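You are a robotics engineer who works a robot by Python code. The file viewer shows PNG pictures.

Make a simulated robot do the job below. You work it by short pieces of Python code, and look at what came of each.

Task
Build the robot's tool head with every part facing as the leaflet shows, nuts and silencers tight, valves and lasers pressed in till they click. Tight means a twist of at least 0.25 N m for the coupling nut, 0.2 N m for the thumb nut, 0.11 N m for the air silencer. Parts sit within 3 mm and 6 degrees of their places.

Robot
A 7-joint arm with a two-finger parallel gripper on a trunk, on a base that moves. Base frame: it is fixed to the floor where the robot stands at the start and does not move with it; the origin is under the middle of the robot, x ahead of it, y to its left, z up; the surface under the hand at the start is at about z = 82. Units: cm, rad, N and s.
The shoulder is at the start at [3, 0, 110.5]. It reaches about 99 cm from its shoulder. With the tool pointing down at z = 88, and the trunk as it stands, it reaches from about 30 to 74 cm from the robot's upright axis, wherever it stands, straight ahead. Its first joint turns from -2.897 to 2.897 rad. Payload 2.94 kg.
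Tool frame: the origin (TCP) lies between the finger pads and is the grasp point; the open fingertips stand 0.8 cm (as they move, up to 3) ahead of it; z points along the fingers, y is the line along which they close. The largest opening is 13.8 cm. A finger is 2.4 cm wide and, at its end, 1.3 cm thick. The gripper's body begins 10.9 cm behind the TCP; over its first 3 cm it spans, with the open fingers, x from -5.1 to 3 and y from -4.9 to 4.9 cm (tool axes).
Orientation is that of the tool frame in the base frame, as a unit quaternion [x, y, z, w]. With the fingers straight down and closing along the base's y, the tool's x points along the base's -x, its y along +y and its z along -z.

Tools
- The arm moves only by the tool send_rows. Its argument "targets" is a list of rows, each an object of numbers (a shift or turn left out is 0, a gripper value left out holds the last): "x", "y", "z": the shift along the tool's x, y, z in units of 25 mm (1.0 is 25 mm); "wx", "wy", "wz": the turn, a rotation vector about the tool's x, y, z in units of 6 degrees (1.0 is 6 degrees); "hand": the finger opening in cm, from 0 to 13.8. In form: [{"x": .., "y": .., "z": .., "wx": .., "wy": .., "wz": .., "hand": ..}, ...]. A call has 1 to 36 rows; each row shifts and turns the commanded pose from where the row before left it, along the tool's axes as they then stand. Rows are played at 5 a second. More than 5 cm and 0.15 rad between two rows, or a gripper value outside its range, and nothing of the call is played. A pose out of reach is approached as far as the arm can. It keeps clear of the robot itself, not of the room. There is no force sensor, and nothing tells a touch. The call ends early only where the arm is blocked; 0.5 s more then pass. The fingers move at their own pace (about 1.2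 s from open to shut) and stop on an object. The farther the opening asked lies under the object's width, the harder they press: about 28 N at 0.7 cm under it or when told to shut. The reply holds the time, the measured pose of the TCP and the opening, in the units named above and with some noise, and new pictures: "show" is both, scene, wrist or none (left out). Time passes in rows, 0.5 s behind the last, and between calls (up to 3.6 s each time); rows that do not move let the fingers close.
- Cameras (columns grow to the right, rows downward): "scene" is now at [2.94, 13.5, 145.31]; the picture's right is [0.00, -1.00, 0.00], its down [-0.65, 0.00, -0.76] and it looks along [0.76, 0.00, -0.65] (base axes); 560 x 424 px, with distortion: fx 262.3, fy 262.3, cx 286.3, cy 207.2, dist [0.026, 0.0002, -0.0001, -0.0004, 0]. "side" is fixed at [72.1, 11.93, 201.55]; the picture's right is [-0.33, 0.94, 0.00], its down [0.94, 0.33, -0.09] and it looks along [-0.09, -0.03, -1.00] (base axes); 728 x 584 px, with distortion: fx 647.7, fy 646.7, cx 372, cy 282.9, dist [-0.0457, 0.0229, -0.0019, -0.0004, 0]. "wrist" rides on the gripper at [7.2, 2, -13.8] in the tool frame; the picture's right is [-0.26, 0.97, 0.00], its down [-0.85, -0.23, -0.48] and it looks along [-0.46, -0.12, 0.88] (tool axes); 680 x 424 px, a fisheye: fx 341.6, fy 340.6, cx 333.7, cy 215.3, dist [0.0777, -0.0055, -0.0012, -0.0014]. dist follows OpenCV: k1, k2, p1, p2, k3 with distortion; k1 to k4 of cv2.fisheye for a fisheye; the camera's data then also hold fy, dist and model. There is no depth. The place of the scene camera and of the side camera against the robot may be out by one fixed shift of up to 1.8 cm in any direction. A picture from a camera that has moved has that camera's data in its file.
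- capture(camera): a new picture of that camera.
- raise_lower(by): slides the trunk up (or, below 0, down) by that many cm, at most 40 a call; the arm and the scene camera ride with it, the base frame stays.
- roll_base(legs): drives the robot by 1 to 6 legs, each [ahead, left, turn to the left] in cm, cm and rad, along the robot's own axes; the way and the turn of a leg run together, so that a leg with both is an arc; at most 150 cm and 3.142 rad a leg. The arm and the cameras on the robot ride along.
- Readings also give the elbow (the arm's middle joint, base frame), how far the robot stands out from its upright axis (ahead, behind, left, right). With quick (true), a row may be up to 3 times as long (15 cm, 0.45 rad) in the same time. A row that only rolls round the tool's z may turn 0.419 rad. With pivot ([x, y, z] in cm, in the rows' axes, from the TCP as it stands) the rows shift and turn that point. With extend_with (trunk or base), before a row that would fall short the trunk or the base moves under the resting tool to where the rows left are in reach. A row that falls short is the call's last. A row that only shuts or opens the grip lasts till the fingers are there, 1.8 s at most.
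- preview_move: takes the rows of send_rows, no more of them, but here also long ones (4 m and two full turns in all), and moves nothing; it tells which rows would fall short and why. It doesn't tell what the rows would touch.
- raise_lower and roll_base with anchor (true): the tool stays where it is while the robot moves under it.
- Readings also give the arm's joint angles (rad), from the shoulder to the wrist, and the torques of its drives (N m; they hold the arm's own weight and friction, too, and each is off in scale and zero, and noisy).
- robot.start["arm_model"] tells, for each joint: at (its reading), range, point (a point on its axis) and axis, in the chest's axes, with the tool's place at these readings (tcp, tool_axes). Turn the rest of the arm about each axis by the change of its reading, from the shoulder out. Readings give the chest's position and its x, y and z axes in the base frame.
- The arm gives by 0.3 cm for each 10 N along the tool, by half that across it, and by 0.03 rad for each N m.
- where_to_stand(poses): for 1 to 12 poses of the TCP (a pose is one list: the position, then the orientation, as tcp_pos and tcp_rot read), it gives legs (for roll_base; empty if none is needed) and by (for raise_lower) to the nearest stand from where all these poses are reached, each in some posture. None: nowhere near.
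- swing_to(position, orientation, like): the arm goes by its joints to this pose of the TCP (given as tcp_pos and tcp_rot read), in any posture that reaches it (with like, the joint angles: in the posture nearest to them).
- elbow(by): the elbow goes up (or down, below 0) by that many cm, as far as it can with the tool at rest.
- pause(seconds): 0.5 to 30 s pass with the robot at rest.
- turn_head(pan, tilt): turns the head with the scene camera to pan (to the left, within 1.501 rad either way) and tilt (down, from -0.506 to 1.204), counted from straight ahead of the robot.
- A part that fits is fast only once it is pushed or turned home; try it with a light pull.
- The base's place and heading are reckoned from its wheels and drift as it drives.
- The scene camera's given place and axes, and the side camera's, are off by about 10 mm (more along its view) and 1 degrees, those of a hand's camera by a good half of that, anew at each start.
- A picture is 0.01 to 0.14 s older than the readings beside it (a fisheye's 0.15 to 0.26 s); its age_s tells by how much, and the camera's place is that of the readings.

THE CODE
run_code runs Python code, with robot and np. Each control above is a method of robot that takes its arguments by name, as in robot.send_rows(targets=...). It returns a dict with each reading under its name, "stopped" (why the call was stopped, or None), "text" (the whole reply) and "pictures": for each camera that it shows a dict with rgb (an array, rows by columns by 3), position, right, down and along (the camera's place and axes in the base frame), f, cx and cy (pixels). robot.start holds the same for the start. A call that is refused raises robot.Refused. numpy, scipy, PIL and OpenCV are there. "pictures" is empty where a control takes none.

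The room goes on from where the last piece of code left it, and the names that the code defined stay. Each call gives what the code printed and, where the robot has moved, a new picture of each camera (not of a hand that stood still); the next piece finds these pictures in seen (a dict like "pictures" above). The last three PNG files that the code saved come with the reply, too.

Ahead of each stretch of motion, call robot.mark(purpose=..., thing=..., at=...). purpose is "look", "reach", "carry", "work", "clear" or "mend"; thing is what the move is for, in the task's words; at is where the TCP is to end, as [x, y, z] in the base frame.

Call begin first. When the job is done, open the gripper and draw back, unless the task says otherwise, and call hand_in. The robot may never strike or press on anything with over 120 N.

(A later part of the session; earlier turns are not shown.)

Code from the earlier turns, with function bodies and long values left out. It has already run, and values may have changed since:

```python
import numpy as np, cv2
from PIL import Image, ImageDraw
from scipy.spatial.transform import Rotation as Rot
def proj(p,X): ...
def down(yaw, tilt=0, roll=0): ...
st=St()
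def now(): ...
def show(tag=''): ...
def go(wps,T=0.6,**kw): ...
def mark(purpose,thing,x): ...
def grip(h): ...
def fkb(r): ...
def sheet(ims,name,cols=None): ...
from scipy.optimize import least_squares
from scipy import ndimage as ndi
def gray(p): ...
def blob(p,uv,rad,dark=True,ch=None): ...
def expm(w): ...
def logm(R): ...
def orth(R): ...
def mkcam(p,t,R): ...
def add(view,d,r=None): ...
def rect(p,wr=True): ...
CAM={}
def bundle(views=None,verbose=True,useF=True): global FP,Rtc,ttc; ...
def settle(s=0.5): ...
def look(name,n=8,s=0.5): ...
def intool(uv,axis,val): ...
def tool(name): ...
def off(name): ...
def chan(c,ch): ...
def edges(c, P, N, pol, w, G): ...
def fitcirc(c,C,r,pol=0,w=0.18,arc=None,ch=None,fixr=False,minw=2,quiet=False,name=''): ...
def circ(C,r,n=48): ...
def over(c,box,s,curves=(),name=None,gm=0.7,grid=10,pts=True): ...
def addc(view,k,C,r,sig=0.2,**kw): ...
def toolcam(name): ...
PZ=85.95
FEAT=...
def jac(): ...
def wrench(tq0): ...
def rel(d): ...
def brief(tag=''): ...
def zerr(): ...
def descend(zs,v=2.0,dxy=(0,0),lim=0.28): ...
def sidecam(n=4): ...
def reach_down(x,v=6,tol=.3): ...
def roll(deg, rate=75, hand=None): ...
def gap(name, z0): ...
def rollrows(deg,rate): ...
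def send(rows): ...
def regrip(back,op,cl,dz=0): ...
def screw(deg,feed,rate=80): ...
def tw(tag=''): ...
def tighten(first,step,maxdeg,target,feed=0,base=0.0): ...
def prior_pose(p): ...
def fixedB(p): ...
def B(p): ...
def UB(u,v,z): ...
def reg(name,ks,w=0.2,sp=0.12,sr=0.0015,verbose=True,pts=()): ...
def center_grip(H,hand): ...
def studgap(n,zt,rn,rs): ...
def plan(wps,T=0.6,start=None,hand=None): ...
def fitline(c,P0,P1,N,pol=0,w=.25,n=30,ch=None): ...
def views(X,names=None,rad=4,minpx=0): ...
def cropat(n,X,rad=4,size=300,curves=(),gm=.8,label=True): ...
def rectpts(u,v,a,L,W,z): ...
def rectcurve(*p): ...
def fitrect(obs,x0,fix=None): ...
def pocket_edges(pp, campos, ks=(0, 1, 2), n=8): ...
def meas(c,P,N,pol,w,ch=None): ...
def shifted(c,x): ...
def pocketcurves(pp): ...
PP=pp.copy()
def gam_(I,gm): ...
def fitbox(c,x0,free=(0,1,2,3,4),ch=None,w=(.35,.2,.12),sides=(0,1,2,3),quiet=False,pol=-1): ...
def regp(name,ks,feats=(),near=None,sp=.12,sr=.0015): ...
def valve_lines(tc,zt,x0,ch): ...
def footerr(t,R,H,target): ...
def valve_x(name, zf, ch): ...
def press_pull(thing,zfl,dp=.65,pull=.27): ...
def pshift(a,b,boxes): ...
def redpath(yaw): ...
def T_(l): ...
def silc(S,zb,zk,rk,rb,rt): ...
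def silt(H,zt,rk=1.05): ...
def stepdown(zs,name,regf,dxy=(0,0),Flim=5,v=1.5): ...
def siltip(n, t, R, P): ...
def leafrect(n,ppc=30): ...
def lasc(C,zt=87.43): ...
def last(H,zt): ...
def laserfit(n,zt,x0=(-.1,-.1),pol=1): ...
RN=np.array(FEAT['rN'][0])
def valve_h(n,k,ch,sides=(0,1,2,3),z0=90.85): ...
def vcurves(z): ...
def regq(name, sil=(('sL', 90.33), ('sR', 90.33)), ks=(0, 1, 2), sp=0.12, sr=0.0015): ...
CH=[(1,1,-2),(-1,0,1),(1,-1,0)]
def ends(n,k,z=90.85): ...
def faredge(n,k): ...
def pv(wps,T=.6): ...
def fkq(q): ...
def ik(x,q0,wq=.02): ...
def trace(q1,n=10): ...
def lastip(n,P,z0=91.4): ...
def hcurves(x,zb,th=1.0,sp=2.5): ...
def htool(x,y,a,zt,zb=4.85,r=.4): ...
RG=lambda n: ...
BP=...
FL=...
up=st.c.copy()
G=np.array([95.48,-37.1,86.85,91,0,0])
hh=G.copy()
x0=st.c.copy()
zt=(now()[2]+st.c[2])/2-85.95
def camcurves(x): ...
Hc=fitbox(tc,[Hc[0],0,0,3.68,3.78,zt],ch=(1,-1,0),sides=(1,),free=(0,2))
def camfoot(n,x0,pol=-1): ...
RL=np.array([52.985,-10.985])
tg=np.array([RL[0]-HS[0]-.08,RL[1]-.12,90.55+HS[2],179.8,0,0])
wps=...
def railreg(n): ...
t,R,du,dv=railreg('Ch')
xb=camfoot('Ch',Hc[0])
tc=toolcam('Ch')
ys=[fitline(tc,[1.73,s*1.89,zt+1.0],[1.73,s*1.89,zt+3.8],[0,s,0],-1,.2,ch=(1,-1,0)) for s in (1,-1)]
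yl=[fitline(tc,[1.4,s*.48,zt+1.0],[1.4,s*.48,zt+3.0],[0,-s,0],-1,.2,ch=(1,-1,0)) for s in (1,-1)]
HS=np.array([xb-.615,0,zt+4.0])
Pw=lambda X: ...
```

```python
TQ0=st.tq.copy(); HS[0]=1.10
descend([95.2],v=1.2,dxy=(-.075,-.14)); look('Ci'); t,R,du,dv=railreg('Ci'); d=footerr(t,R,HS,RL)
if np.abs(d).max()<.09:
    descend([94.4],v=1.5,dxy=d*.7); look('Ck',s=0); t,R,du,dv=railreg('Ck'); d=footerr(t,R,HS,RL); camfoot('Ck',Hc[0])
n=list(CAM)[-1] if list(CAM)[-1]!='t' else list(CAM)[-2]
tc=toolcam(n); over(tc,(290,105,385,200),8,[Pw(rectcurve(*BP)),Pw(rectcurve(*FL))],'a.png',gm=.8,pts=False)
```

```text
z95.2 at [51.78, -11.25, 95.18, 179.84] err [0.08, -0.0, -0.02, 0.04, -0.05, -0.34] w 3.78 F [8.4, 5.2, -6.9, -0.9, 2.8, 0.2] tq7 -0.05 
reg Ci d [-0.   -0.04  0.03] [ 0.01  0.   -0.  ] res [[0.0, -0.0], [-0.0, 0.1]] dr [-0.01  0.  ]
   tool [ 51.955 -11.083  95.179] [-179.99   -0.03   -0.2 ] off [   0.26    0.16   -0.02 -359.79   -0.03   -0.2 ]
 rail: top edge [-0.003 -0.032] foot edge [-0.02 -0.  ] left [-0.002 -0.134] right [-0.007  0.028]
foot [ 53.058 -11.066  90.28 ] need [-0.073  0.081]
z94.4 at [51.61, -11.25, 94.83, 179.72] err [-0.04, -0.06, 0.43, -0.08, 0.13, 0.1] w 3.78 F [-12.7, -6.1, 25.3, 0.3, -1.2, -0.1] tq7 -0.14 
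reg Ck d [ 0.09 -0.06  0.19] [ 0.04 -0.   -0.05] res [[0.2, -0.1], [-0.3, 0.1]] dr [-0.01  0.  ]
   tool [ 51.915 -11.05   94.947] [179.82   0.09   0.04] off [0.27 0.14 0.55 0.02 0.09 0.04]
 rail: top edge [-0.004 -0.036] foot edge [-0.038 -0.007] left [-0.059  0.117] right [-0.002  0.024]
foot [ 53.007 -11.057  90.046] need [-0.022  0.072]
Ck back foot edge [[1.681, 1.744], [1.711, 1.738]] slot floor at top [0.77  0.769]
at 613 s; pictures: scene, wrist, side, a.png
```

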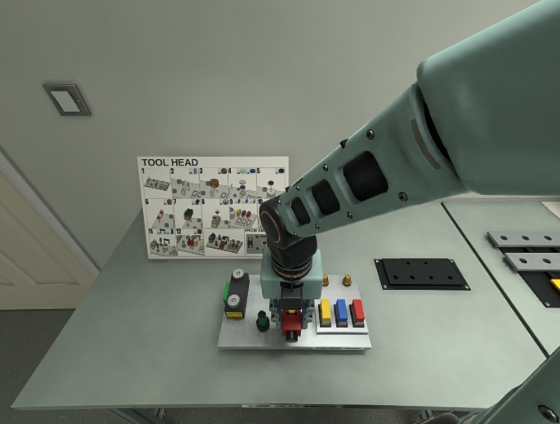

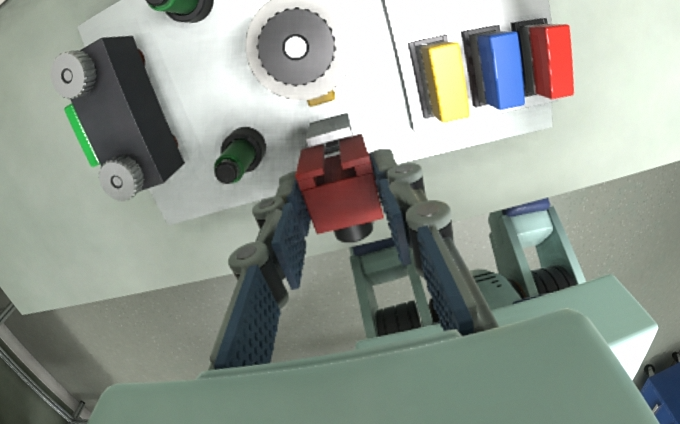

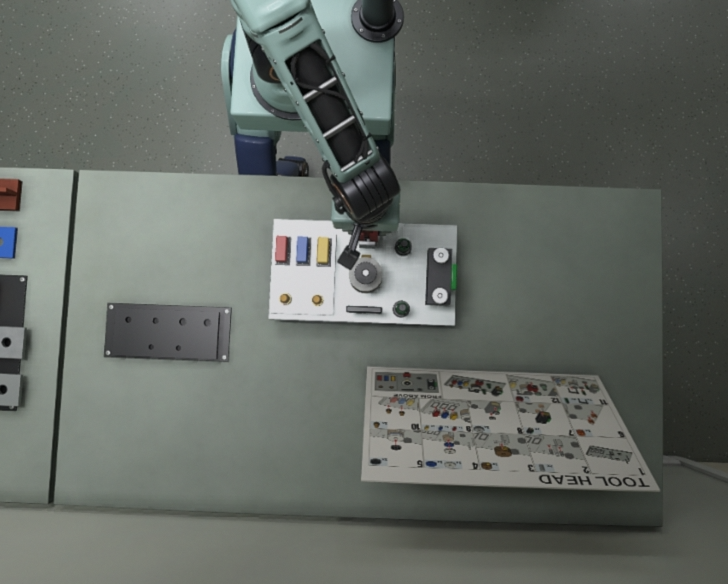

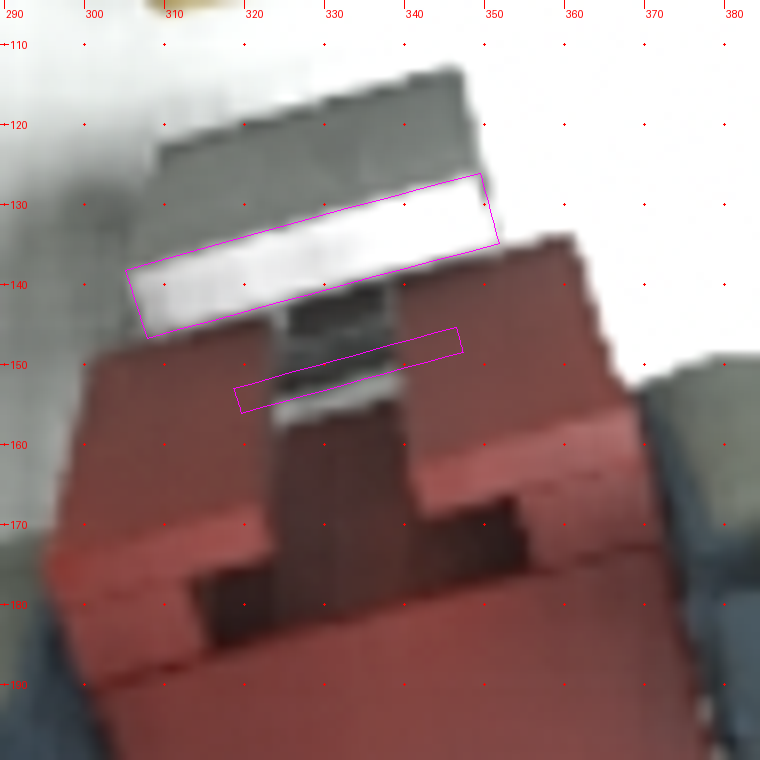

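```python
look('Cl',s=.5); brief('settled'); t,R,du,dv=railreg('Cl'); d=footerr(t,R,HS,RL); camfoot('Cl',Hc[0])
def profile(n,vv,z,u0=52.2,u1=54.6):
    c=CAM[n]; U=np.arange(u0,u1,.02); out=[]
    for v_ in vv:
        uv=proj(c,np.c_[U,0*U+v_,0*U+z]); out.append(np.stack([ndi.map_coordinates(c['rgb'][...,k].astype(float),[uv[:,1],uv[:,0]],order=3) for k in range(3)],1))
    return U,np.mean(out,0)
def ortho(n,z,s=220):
    c=CAM[n]; uu,vv=np.meshgrid(54.8-np.arange(int(3.2*s))/s,-8.6-np.arange(int(4.8*s))/s,indexing='ij')
    uv=proj(c,np.c_[uu.ravel(),vv.ravel(),0*uu.ravel()+z]).reshape(*uu.shape,2).astype(np.float32)
    im=Image.fromarray(gam_(cv2.remap(c['rgb'].astype(np.float32),uv[...,0],uv[...,1],cv2.INTER_CUBIC),.7)); d=ImageDraw.Draw(im)
    for u in np.arange(52,54.7,.2): y=(54.8-u)*s; d.line([(0,y),(14,y)],fill=(0,0,255)); d.text((16,y-5),f'{u:.1f}',fill=(0,0,255))
    for v_ in np.arange(-13,-8.7,.5): x=(-8.6-v_)*s; d.line([(x,0),(x,12)],fill=(0,0,255)); d.text((x-12,14),f'{v_:.1f}',fill=(0,0,255))
    d.text((s*2,s*3),n,fill=(255,255,0)); return im
sheet([ortho('Ch',90.0,190),ortho('Ci',90.0,190),ortho('Cl',90.0,190),ortho('Bk',90.0,190)],'a.png',2)
```

```text
settled at [51.61, -11.24, 94.82, 179.61] err [-0.03, -0.05, 0.42, -0.19, 0.24, 0.08] w 3.78 F [-13.4, -5.9, 26.0, 0.4, -1.1, -0.1] tq7 -0.15 
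reg Cl d [-0.04 -0.04 -0.03] [ 0.   -0.   -0.06] res [[0.1, 0.1], [-0.1, -0.1]] dr [-0.01  0.  ]
   tool [ 51.792 -11.014  94.723] [179.71   0.16   0.1 ] off [ 0.14  0.17  0.32 -0.09  0.16  0.1 ]
 rail: top edge [-0.007 -0.03 ] foot edge [-0.007  0.001] left [ 0.044 -0.176] right [0.003 0.025]
foot [ 52.879 -11.028  89.82 ] need [0.106 0.043]
Cl back foot edge [[1.791, 1.79], [1.78, 1.827]] slot floor at top [0.864 0.623]
at 613 s; pictures: scene, wrist, side, a.png
```

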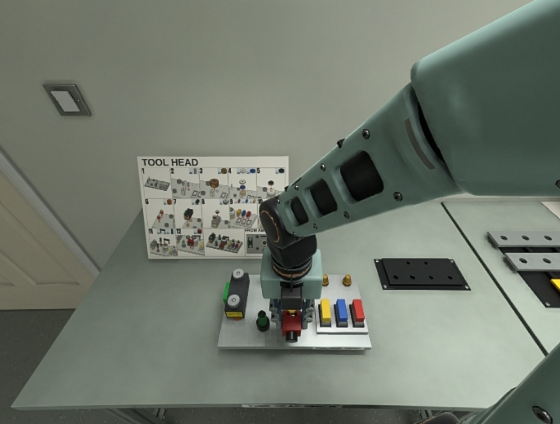

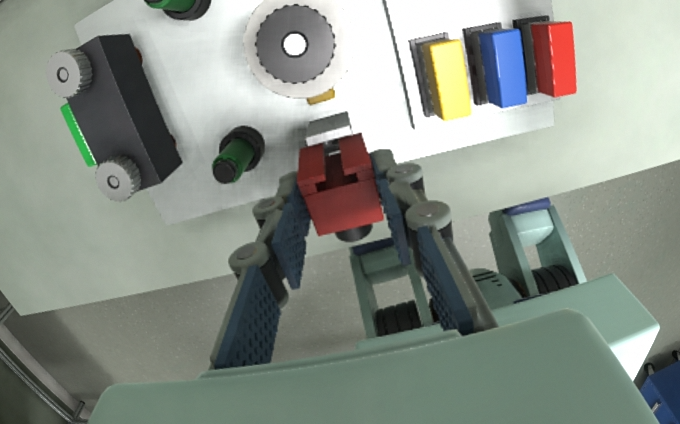

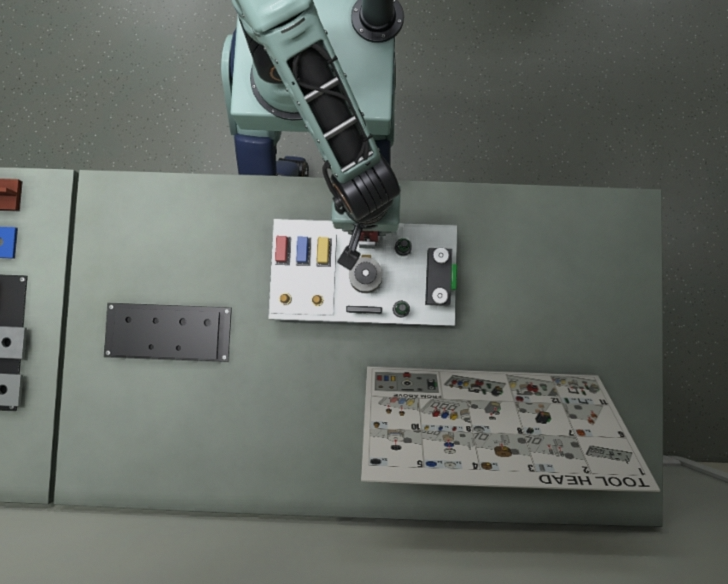

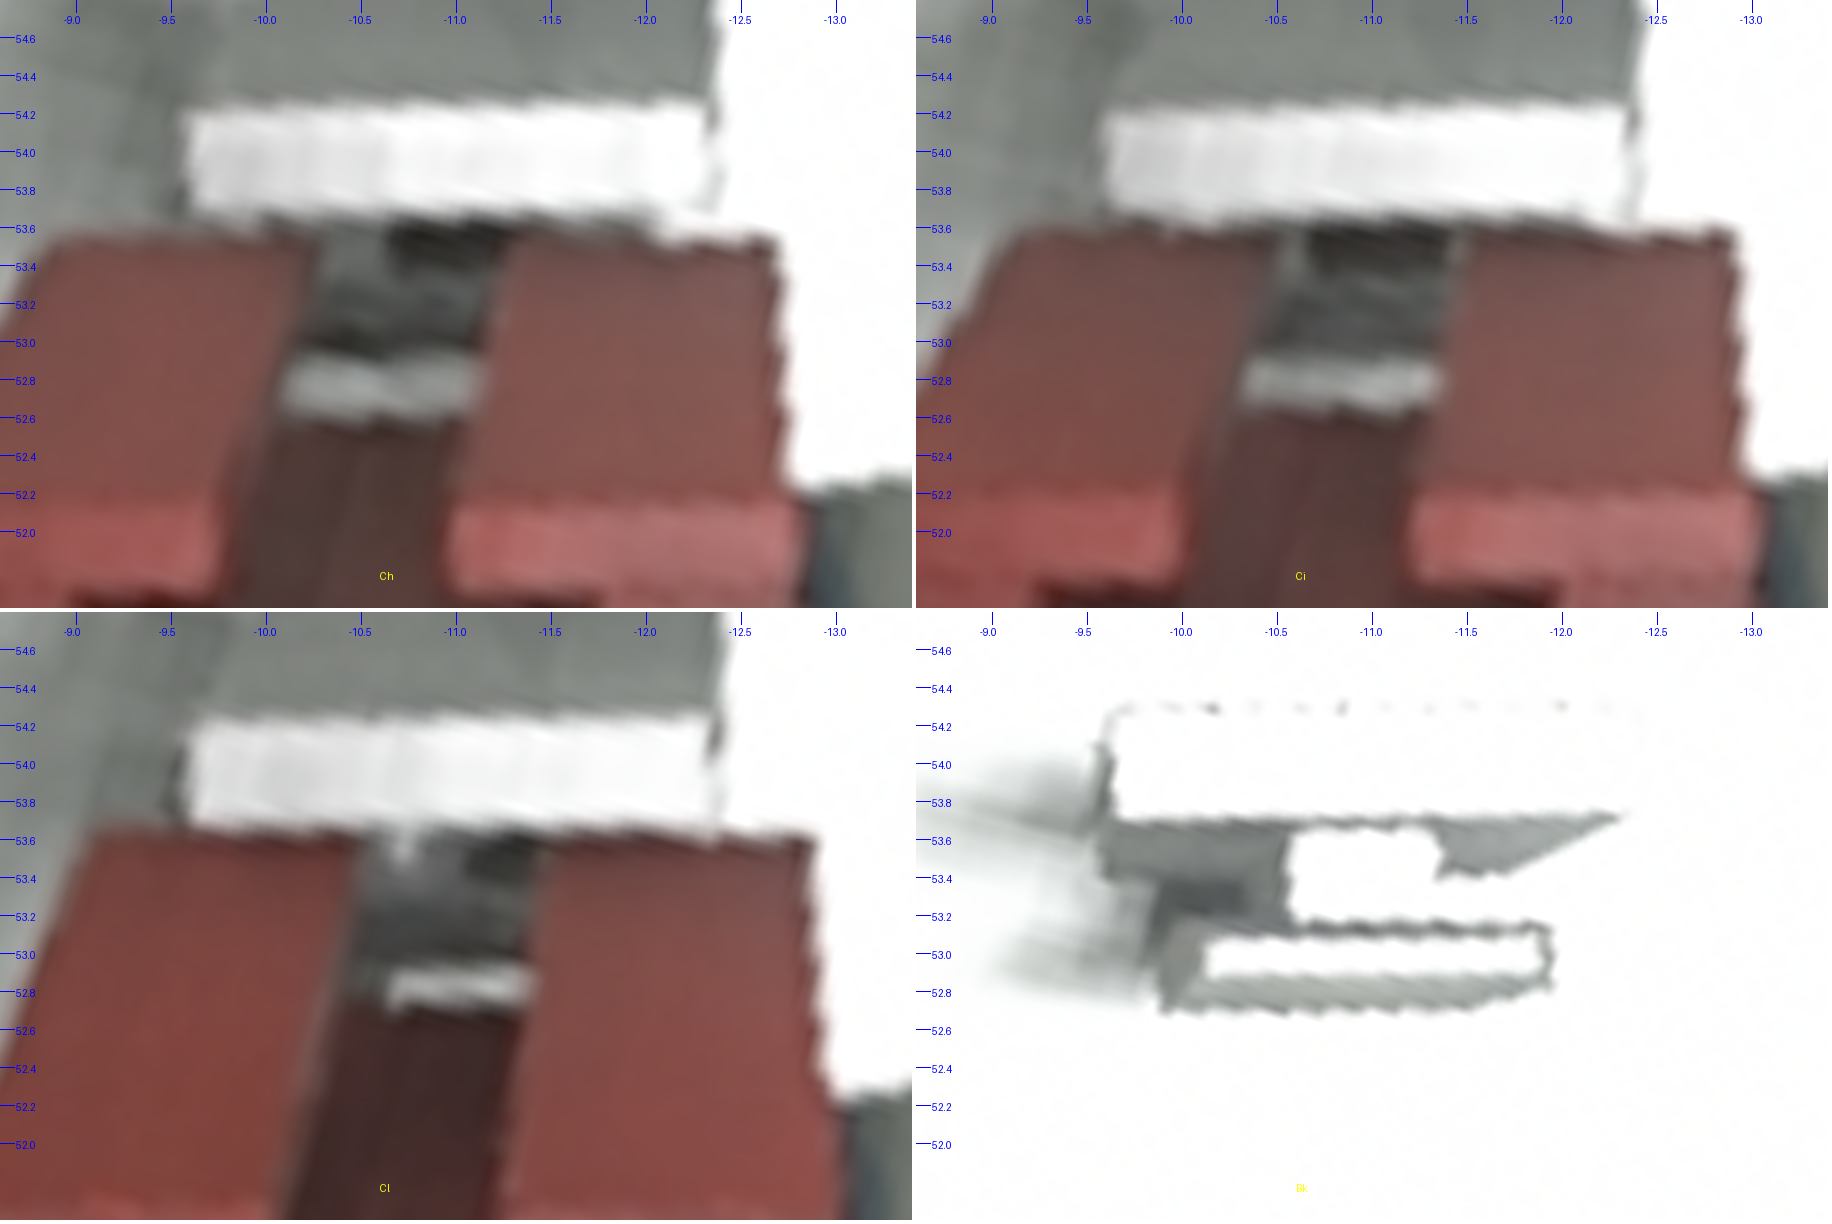

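```python
mark('mend','camera',np.r_[st.c[:2],95.45])
x=st.c.copy(); x[2]=95.45; x[0]-=.1; go([(x,2.5)],T=.2); look('Cm'); brief('up')
def campose(n,p0,show_=False):
    # p: x, z of the body centre in the tool frame, pitch (deg, + lifts the back edge), y
    tc=toolcam(n); p=np.array(p0,float)
    E=[((1.84,.75,2),(1.84,1.7,2),(1,0,0),-1,(1,-1,0)),((1.84,-.75,2),(1.84,-1.7,2),(1,0,0),-1,(1,-1,0)),
       ((1.84,.7,-2),(1.84,1.7,-2),(1,0,0),-1,None),((1.84,-.7,-2),(1.84,-1.7,-2),(1,0,0),-1,None),
       ((.98,-.9,-2),(.98,.9,-2),(-1,0,0),1,None),((-1.84,-1.7,-2),(-1.84,-1.2,-2),(-1,0,0),-1,(1,-1,0)),((-1.84,1.2,-2),(-1.84,1.7,-2),(-1,0,0),-1,(1,-1,0)),
       ((1.84,1.89,-1),(1.84,1.89,1.8),(0,1,0),-1,(1,-1,0)),((1.84,-1.89,-1),(1.84,-1.89,1.8),(0,-1,0),-1,(1,-1,0))]
    def T(p,X): return (Rot.from_euler('y',p[2],degrees=True).as_matrix()@np.array(X).T).T+[p[0],p[3],p[1]]
    for w in (.3,.18,.12):
        M=[]
        for a,b,N,pol,ch in E:
            L=np.linspace(a,b,10); P=T(p,L); Nn=np.tile(np.array(N,float),(10,1)); d,s=edges(tc,P,Nn,pol,w,chan(tc,ch))
            uv=proj(tc,P+d[:,None]*Nn); tt=proj(tc,P[-1:])[0]-proj(tc,P[:1])[0]; nn=np.array([-tt[1],tt[0]])/np.linalg.norm(tt); M.append((L,uv,nn,s>2))
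        f=lambda p:np.r_[np.concatenate([((proj(tc,T(p,L))-uv)@nn)*ok for L,uv,nn,ok in M]),(p[1]-p0[1])/.05]
        q=least_squares(f,p,loss='soft_l1',f_scale=.3); p=q.x
    print(n,'pose',p.round(3),'res',[round(float(np.median(q.fun[10*i:10*i+10])),2) for i in range(len(E))])
    return p,T
for n in ('Cg','Ch','Ci','Ck','Cl','Cm'): p,T=campose(n,[-.1,zt+2,0 if n not in('Cl','Cm') else 2,0])
tc=toolcam('Cm'); bx=lambda z:T(p,rectcurve(0,0,0,3.68,3.78,z))
over(tc,(285,120,395,245),7,[bx(-2),bx(2),T(p,rectcurve(1.225,0,0,.49,2.1,-2))],'a.png',gm=.8,pts=False)
```

```text
up at [51.56, -11.23, 95.31, 179.84] err [0.01, -0.04, -0.14, 0.04, -0.0, 0.0] w 3.78 F [-2.6, -2.8, 4.1, 1.2, -0.4, 0.1] tq7 -0.09 
Cg pose [-0.116  2.935  0.02  -0.011] res [-0.08, 0.1, 0.03, -0.01, -0.61, 0.21, 0.21, -0.19, 0.25]
Ch pose [-0.134  2.93   0.072 -0.011] res [-0.3, -0.08, 0.09, -0.01, -1.03, 0.22, 0.15, -0.24, 0.28]
Ci pose [-0.144  2.943 -0.069 -0.013] res [-0.36, -0.09, 0.04, -0.1, -1.04, 0.27, 0.18, -0.18, 0.19]
Ck pose [-0.15   2.928  1.291 -0.013] res [-0.23, 0.05, 0.24, 0.08, -0.69, 0.26, 0.15, -0.12, 0.14]
Cl pose [-0.198  2.91   7.109 -0.01 ] res [-0.37, 0.16, 0.17, -0.03, -0.78, 0.11, 0.29, -0.32, 0.44]
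Cm pose [-0.185  2.899  7.501 -0.017] res [-0.09, 0.06, 0.33, -0.03, -0.65, -0.04, 0.2, -0.05, 0.22]
at 615 s; pictures: scene, wrist, side, a.png
```

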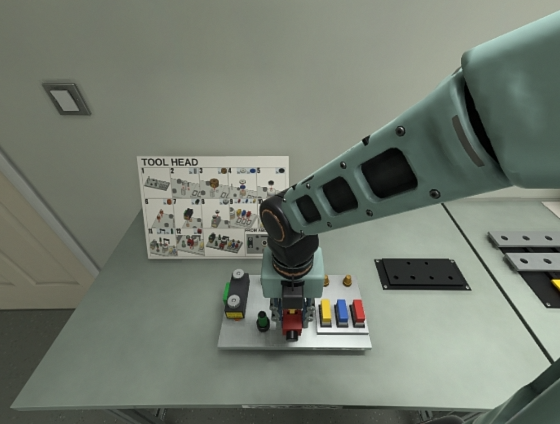

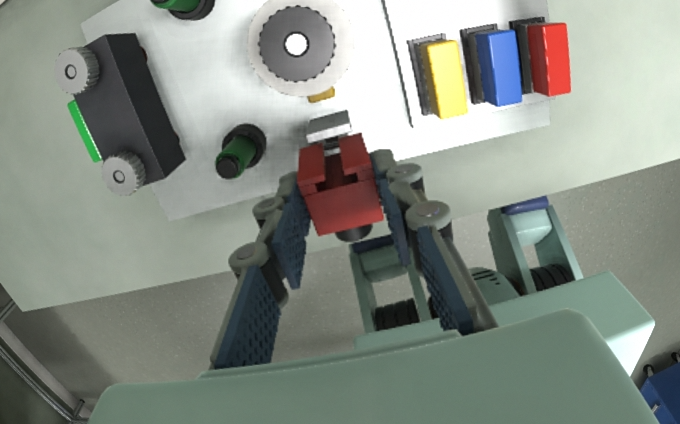

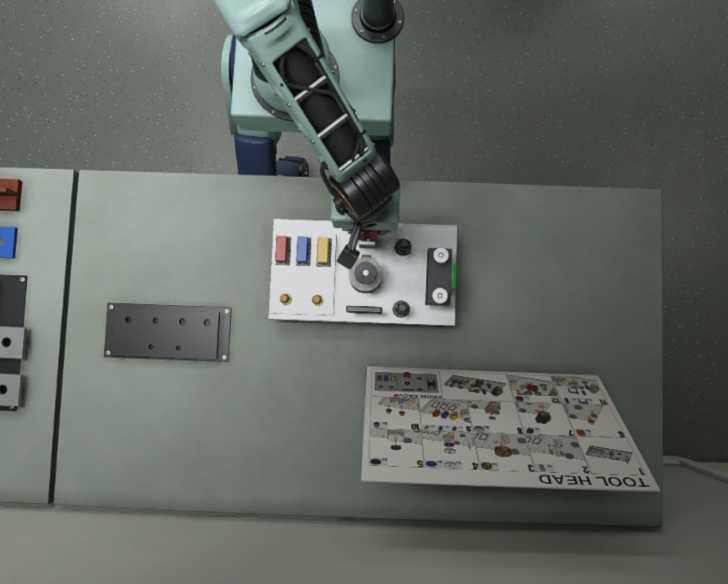

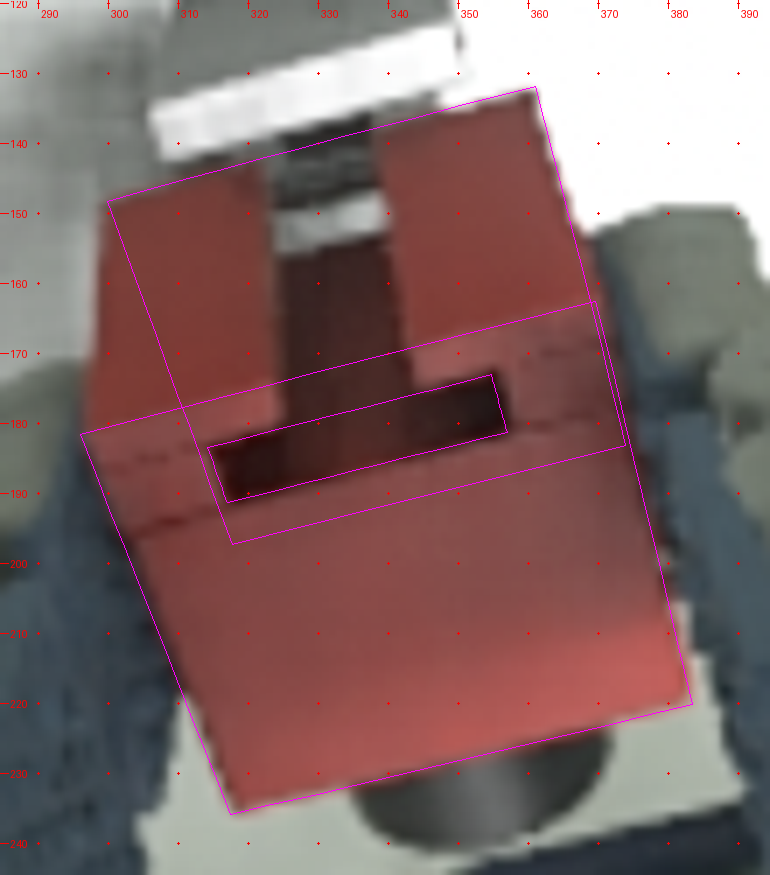

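```python
t,R,du,dv=railreg('Cm'); pc=p.copy(); Tc=T
def camworld(t,R,pc):
    bf=t+R@Tc(pc,[[1.84,0,2]])[0]; ax=R@(Tc(pc,[[0,0,1]])[0]-Tc(pc,[[0,0,0]])[0]); ex=R@(Tc(pc,[[1,0,0]])[0]-Tc(pc,[[0,0,0]])[0])
    print('back foot',bf.round(3),'lean u,v deg',np.degrees(ax[:2]).round(2),'heading',np.degrees(np.arctan2(ex[1],ex[0])).round(2)); return bf
camworld(t,R,pc); o=off('Cm'); print(o)
x=np.array([0,0,0,179.9,7.4,0]); Rt=down(*x[3:]); x[:3]=np.array([53.55,-10.985,90.4])-Rt@Tc(pc,[[1.84,0,2]])[0]; camworld(x[:3],Rt,pc)
x[:3]-=o[:3]; print(x,st.c)
wps=[(x,1.2)]; assert pv(wps,.4); go(wps,.4); look('Cn'); show()
t,R,du,dv=railreg('Cn'); pc,_=campose('Cn',pc); bf=camworld(t,R,pc)
ortho('Cn',90.0,190).save('a.png')
```

```text
reg Cm d [-0.02 -0.03  0.02] [ 0.02 -0.   -0.07] res [[0.2, 0.1], [-0.2, -0.1]] dr [-0.01  0.  ]
   tool [ 51.78  -11.052  95.355] [-179.99   -0.04   -0.07] off [   0.23    0.14   -0.1  -359.79   -0.04   -0.07]
 rail: top edge [ 0.002 -0.035] foot edge [-0.006  0.006] left [-0.085  0.165] right [0.009 0.031]
back foot [ 53.683 -11.029  90.714] lean u,v deg [7.52 0.07] heading -0.0
[   0.23257606    0.13624159   -0.0953547  -359.79429427   -0.0354958    -0.06804482]
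back foot [ 53.55  -10.985  90.4  ] lean u,v deg [ 0.1 -0. ] heading -0.1
[ 52.03111798 -11.13629312  95.34356115 179.9          7.4          0.        ] [ 51.54789418 -11.18840802  95.45       179.8          0.           0.        ]
4 rows: every row is in reach
 t 616.5 at [51.94, -11.07, 95.25, 179.76, 7.41, -0.07] err [-0.09, 0.07, -0.09, -0.14, 0.01, -0.07] w 3.78 stop None
   q [0.82, 0.23, 1.35, 2.36, -0.22, 0.85, -2.46] tq [0.72, -5.0, 1.38, -6.29, 0.27, -0.01, -0.05] chest z 110.49
reg Cn d [0.02 0.03 0.03] [0.01 0.   0.01] res [[0.0, -0.0], [-0.0, 0.1]] dr [-0.01  0.  ]
   tool [ 52.232 -10.927  95.26 ] [179.94   7.34  -0.03] off [ 0.2   0.21 -0.08  0.04 -0.06 -0.03]
 rail: top edge [ 0.008 -0.105] foot edge [-0.024 -0.002] left [-0.018 -0.172] right [0.014 0.027]
Cn pose [-0.209  2.907  7.46  -0.022] res [-0.37, -0.01, 0.0, -0.1, -0.45, 0.04, 0.21, -0.13, 0.2]
back foot [ 53.498 -10.904  90.407] lean u,v deg [0.12 0.03] heading -0.06
at 616 s; pictures: scene, wrist, side, a.png
```

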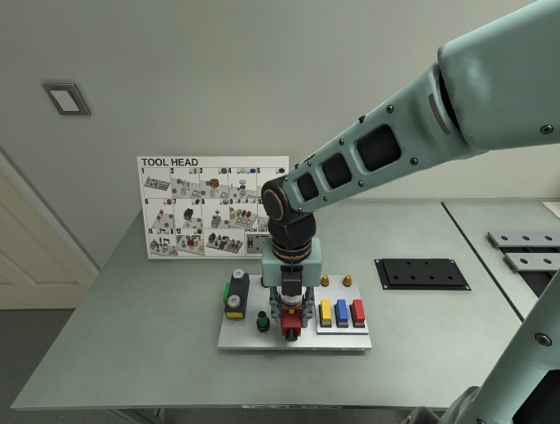

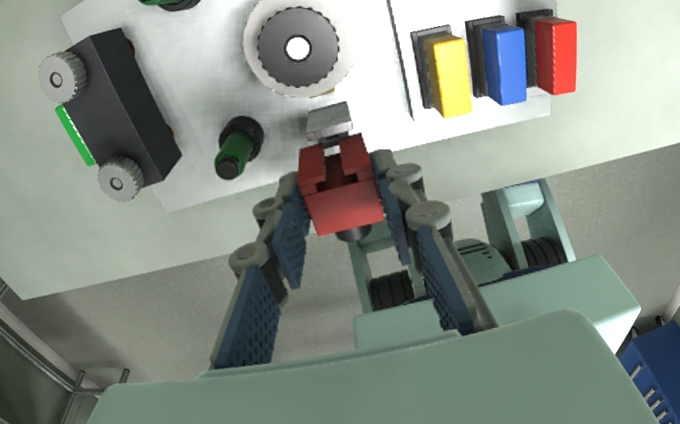

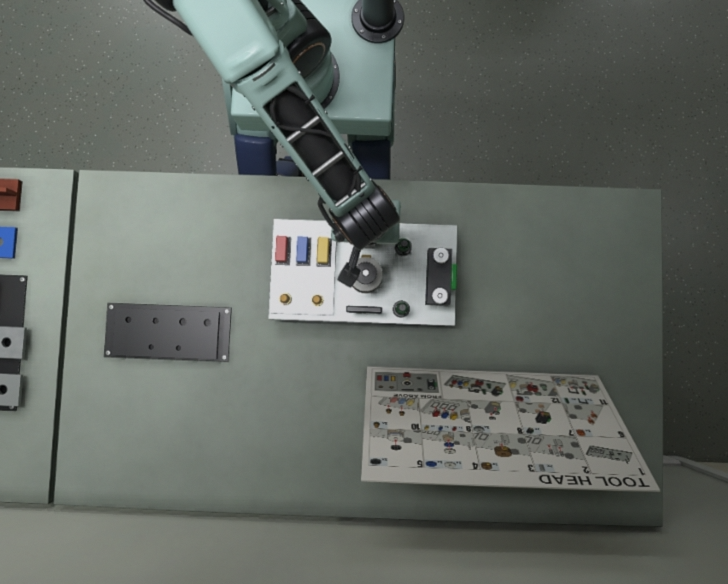

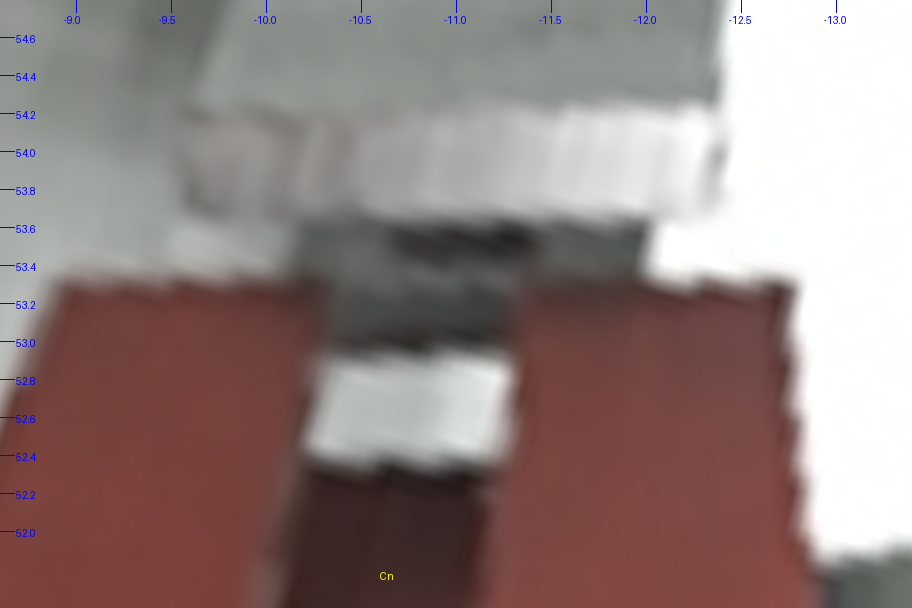

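```python
TQ0=st.tq.copy(); mark('carry','camera',np.r_[st.c[:2],st.c[2]-4.45])
descend([st.c[2]-.42],v=1.0,dxy=(.06,-.06)); look('Co'); t,R,du,dv=railreg('Co'); pc,_=campose('Co',pc); bf=camworld(t,R,pc)
ortho('Co',89.95,190).save('a.png')
```

```text
z94.92356114836346 at [52.1, -11.14, 94.78, 179.77] err [0.0, 0.06, -0.14, -0.13, 0.11, -0.2] w 3.78 F [-1.1, -1.7, 4.2, 0.5, -0.3, -0.1] tq7 0.0 
reg Co d [ 0.03 -0.03 -0.  ] [ 0.   -0.01 -0.04] res [[0.1, 0.1], [-0.1, -0.1]] dr [-0.01  0.  ]
   tool [ 52.309 -10.989  94.83 ] [179.98   7.28  -0.12] off [ 0.22  0.21 -0.09  0.08 -0.12 -0.12]
 rail: top edge [-0.   -0.08] foot edge [-0.009  0.011] left [-0.057 -0.181] right [0.01  0.042]
Co pose [-0.222  2.928  7.393 -0.023] res [-0.33, 0.02, 0.0, -0.17, -0.41, 0.08, 0.25, -0.17, 0.18]
back foot [ 53.561 -10.957  89.958] lean u,v deg [0.11 0.12] heading -0.03
at 618 s; pictures: scene, wrist, side, a.png
```

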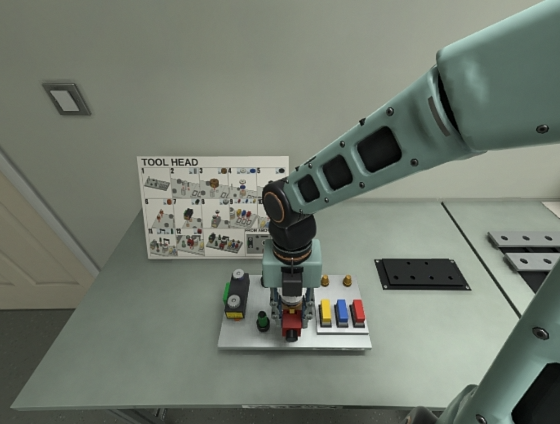

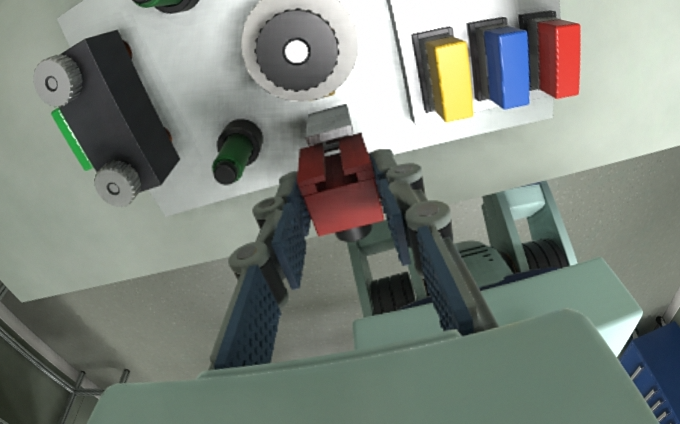

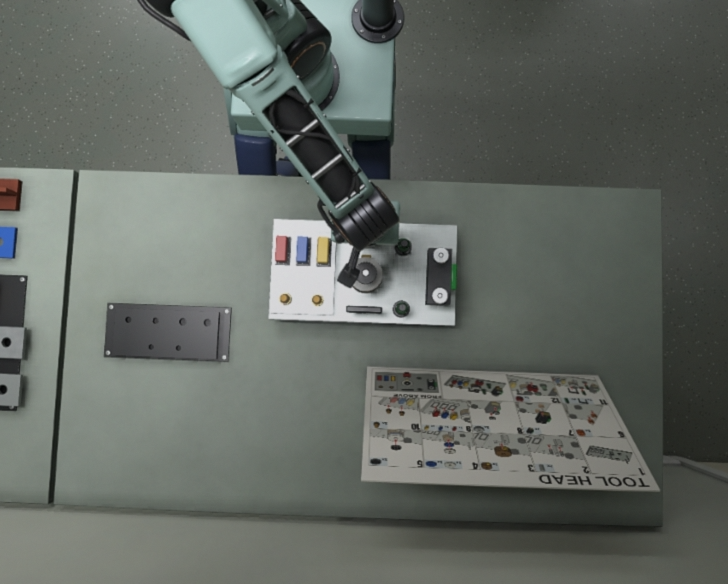

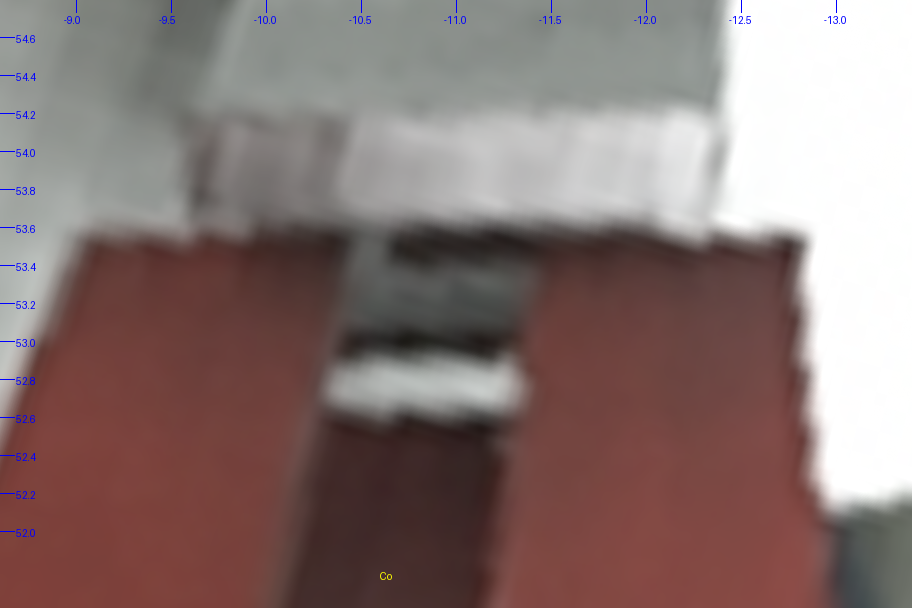

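```python
mark('work','camera',np.r_[st.c[:2],st.c[2]-4.0])
descend([st.c[2]-.7],v=1.2,dxy=(.05,-.03)); look('Cp'); t,R,du,dv=railreg('Cp'); pc,_=campose('Cp',pc); bf=camworld(t,R,pc)
if bf[2]<89.42 and zerr()<.15:
    descend([st.c[2]-(bf[2]-86.3)],v=2.2); look('Cq',s=0)
    t,R=reg('Cq',['Ct','rNc'],w=.3); pc2,_=campose('Cq',pc); bf=camworld(t,R,pc)
```

```text
z94.22356114836344 at [52.12, -11.2, 94.38, 179.76] err [-0.03, 0.02, 0.16, -0.14, 0.12, -0.09] w 3.78 F [-2.6, -2.4, 2.7, 1.1, -0.0, 0.0] tq7 -0.02 
reg Cp d [ 0.   -0.08 -0.06] [-0.02 -0.    0.  ] res [[-0.0, 0.0], [0.1, -0.1]] dr [-0.01  0.  ]
   tool [ 52.382 -11.104  94.23 ] [179.98   7.48  -0.14] off [ 0.24  0.12  0.01  0.08  0.08 -0.14]
 rail: top edge [-0.041  0.125] foot edge [-0.002 -0.   ] left [ 0.026 -0.227] right [0.039 0.049]
Cp pose [-0.372  3.143  5.773 -0.063] res [-1.12, 1.22, 0.0, -0.02, -0.64, 0.25, 0.52, -0.8, 0.85]
back foot [ 53.384 -11.03   89.108] lean u,v deg [-1.71  0.14] heading -0.04
at 620 s; pictures: scene, wrist, side
```

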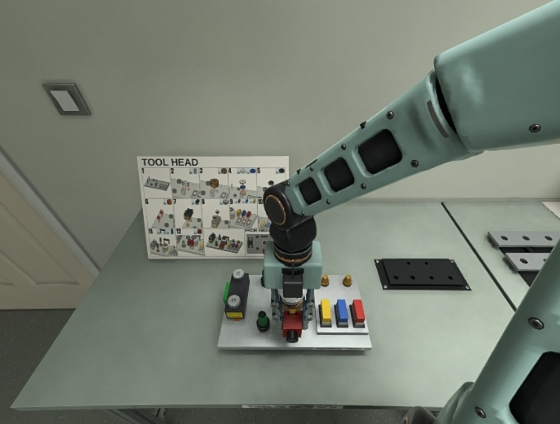

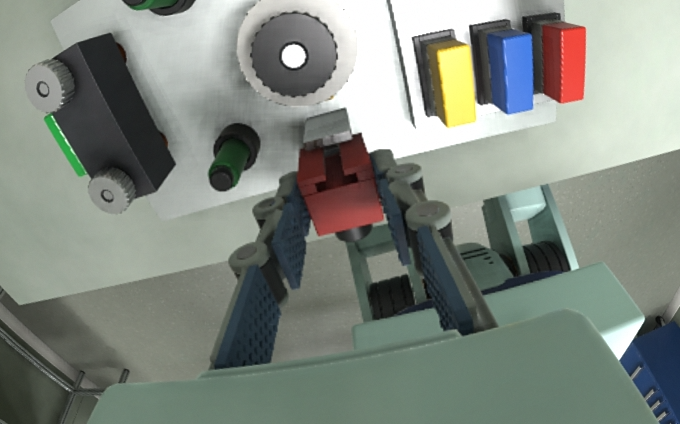

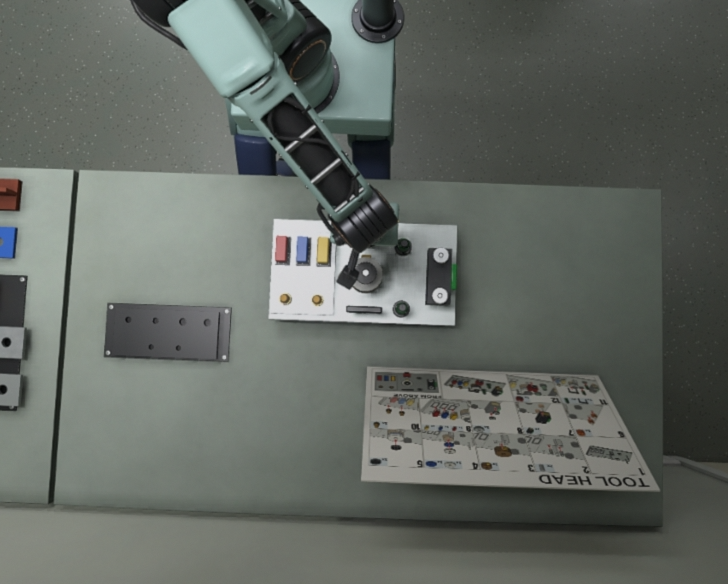

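```python
BC=[(300,170,380,205),(310,200,388,240)]
pshift('Co','Cp',BC)
pc,_=campose('Co',[-.21,2.91,7.4,-.02]); bf=camworld(*tool('Cp'),pc)
def topshift(a,b):
    A_=CAM[a]['rgb'].astype(np.float32).mean(2); B_=CAM[b]['rgb'].astype(np.float32).mean(2); x0,y0,x1,y1=(305,170,375,200)
    cc,Wm=cv2.findTransformECC(A_[y0:y1,x0:x1].copy(),B_,np.array([[1,0,x0],[0,1,y0]],np.float32),cv2.MOTION_TRANSLATION,(3,60,1e-5),None,3); return (Wm[:,2]-[x0,y0])
s_=topshift('Co','Cp'); print(s_)
if np.abs(s_).max()<.8:
    descend([st.c[2]-1.2],v=2.0,dxy=(0,.04)); look('Cq',s=0); t,R=reg('Cq',['Ct','rNc'],w=.3); bf=camworld(t,R,pc); s_=topshift('Co','Cq'); print(s_)
    if np.abs(s_).max()<1.2 and t[2]-st.c[2]<.25:
        descend([st.c[2]-(bf[2]-86.1)],v=2.2); look('Cr',s=0); t,R=reg('Cr',['Ct','rNc'],w=.3); bf=camworld(t,R,pc); print(topshift('Co','Cr'))
```

```text
Co Cp [[0.01, 0.02], [0.2, 0.4]]
Co pose [-0.223  2.929  7.394 -0.023] res [-0.33, 0.02, 0.0, -0.17, -0.41, 0.08, 0.25, -0.17, 0.18]
back foot [ 53.616 -11.07   89.352] lean u,v deg [-0.09  0.14] heading -0.04
[0.0027771  0.02845764]
z93.02356114836346 at [52.3, -11.21, 92.92, 179.77] err [0.16, -0.02, -0.1, -0.13, -0.12, -0.16] w 3.78 F [6.2, 3.0, -5.4, -0.7, 1.9, 0.1] tq7 -0.05 
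reg Cq d [-0.05 -0.01  0.15] [ 0.03 -0.   -0.04] res [[0.1, -0.0], [-0.2, 0.1]] dr [-0.02  0.  ]
   tool [ 52.355 -11.013  93.051] [179.92   7.29  -0.17] off [ 0.21  0.17  0.03  0.02 -0.11 -0.17]
back foot [ 53.606 -10.978  88.178] lean u,v deg [0.11 0.17] heading -0.1
[-0.02334595  0.05104065]
z90.94528411822242 at [52.01, -10.97, 90.86, 179.77] err [-0.13, 0.21, -0.09, -0.13, -0.12, -0.16] w 3.78 F [7.2, 0.8, -5.4, -0.3, 2.4, 0.2] tq7 -0.05 
reg Cr d [ 0.08 -0.13  0.01] [ 0.01  0.   -0.02] res [[0.0, -0.0], [-0.0, 0.0]] dr [-0.02  0.  ]
   tool [ 52.339 -10.993  90.879] [179.92   7.27  -0.14] off [ 0.2   0.19 -0.07  0.02 -0.13 -0.14]
back foot [ 53.591 -10.961  86.006] lean u,v deg [0.12 0.13] heading -0.1
Traceback (most recent call last):
  File "code185", line 11, in <module>
    descend([st.c[2]-(bf[2]-86.1)],v=2.2); look('Cr',s=0); t,R=reg('Cr',['Ct','rNc'],w=.3); bf=camworld(t,R,pc); print(topshift('Co','Cr'))
                                                                                                                       ~~~~~~~~^^^^^^^^^^^
  File "code185", line 6, in topshift
    cc,Wm=cv2.findTransformECC(A_[y0:y1,x0:x1].copy(),B_,np.array([[1,0,x0],[0,1,y0]],np.float32),cv2.MOTION_TRANSLATION,(3,60,1e-5),None,3); return (Wm[:,2]-[x0,y0])
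          ~~~~~~~~~~~~~~~~~~~~^^^^^^^^^^^^^^^^^^^^^^^^^^^^^^^^^^^^^^^^^^^^^^^^^^^^^^^^^^^^^^^^^^^^^^^^^^^^^^^^^^^^^^^^^^^^^^^^^^^^^^^^^^^^^^
cv2.error: OpenCV(4.12.0) /io/opencv/modules/video/src/ecc.cpp:589: error: (-7:Iterations do not converge) The algorithm stopped before its convergence. The correlation is going to be minimized. Images may be uncorrelated or non-overlapped in function 'findTransformECC'
at 622 s; pictures: scene, wrist, side
```

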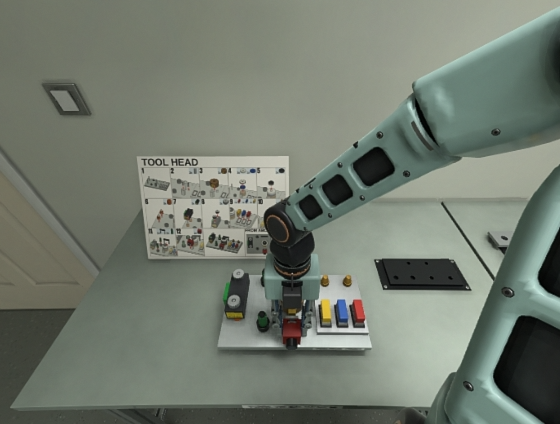

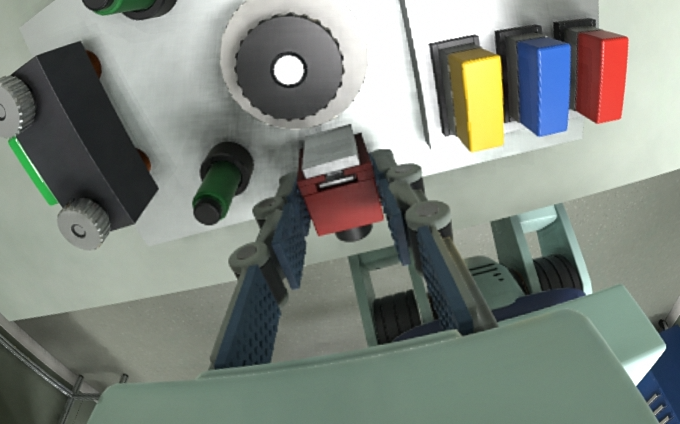

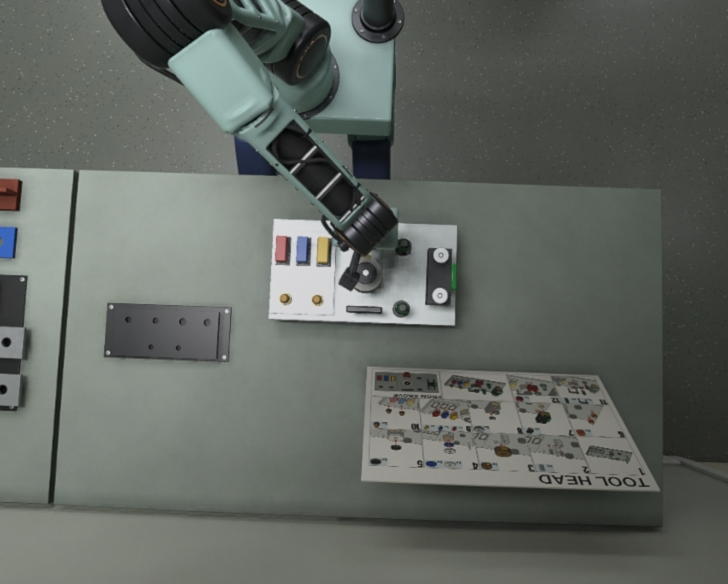

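```python
TQ0=st.tq.copy()
descend([st.c[2]-.42],v=1.5); look('Cs',s=.5); t,R=reg('Cs',['Ct','rNc'],w=.3); bf=camworld(t,R,pc); brief()
def vside(n):
    # far (-v) top edge and near (+v) top edge of each valve against its own rim's near foot edge
    c=CAM[n]; out=[]
    for k in range(3):
        v=PP[1]-(k-1)*PP[2]; sl=(c['position'][1]-v)/(c['position'][2]-90.85)
        far=fitline(c,[54,v-.9,90.85],[57,v-.9,90.85],[0,-1,0],-1,.3,ch=CH[k]).mean()
        near=-fitline(c,[54,v+.9,90.85],[57,v+.9,90.85],[0,1,0],-1,.3).mean()
        rim=-fitline(c,[54,v+1.225,PP[7]],[57,v+1.225,PP[7]],[0,1,0],1,.25).mean()
        out.append((round(sl,2),round(far,3),round(near,3),round(rim,3)))
    print(n,np.array(out).tolist())
for n in ('Ch','Cm','Cn','Co','Cr','Cs'): vside(n)
sheet([cropat('Cs',(55.5,-22,89.8),6.5,700,vcurves(90.85)+pocketcurves(PP)),cropat('Cs',(53,-11,89.5),4.5,700)],'a.png')
```

```text
z90.5252841182224 at [52.03, -10.96, 90.81, 179.74] err [-0.12, 0.23, 0.28, -0.16, -0.07, 0.18] w 3.78 F [2.4, 2.6, 10.5, -0.2, 1.5, 0.2] tq7 -0.1 
reg Cs d [-0.   -0.03  0.02] [0.01 0.   0.01] res [[-0.0, -0.0], [0.0, 0.1]] dr [-0.02  0.  ]
   tool [ 52.353 -10.945  90.768] [179.9    7.31   0.19] off [ 0.21  0.24  0.24 -0.   -0.09  0.19]
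back foot [ 53.602 -10.94   85.894] lean u,v deg [ 0.09 -0.19] heading -0.08
 at [52.03, -10.96, 90.81, 179.74] err [-0.12, 0.23, 0.28, -0.16, -0.07, 0.18] w 3.78 F [2.8, 3.8, 5.1, -0.8, 1.4, 0.1] tq7 -0.12 
Ch [[0.3, 0.013, 0.057, -0.009], [0.48, 0.024, 0.118, -0.024], [0.67, -0.006, 0.101, 0.223]]
Cm [[0.29, 0.028, 0.07, 0.016], [0.48, 0.054, 0.143, 0.011], [0.66, 0.037, 0.133, 0.221]]
Cn [[0.32, 0.054, 0.09, 0.026], [0.51, 0.088, 0.159, 0.039], [0.71, 0.088, 0.175, 1.641]]
Co [[0.32, 0.05, 0.081, 0.025], [0.52, 0.075, 0.159, 0.035], [0.72, 0.074, 0.166, -2.233]]
Cr [[0.41, 0.044, 0.072, 0.006], [0.67, 0.053, 0.14, 0.207], [0.92, 0.054, 0.153, 0.051]]
Cs [[0.42, 0.041, 0.077, -0.002], [0.68, 0.041, 0.124, 0.222], [0.94, 0.039, 0.139, -0.135]]
at 624 s; pictures: scene, wrist, side, a.png
```

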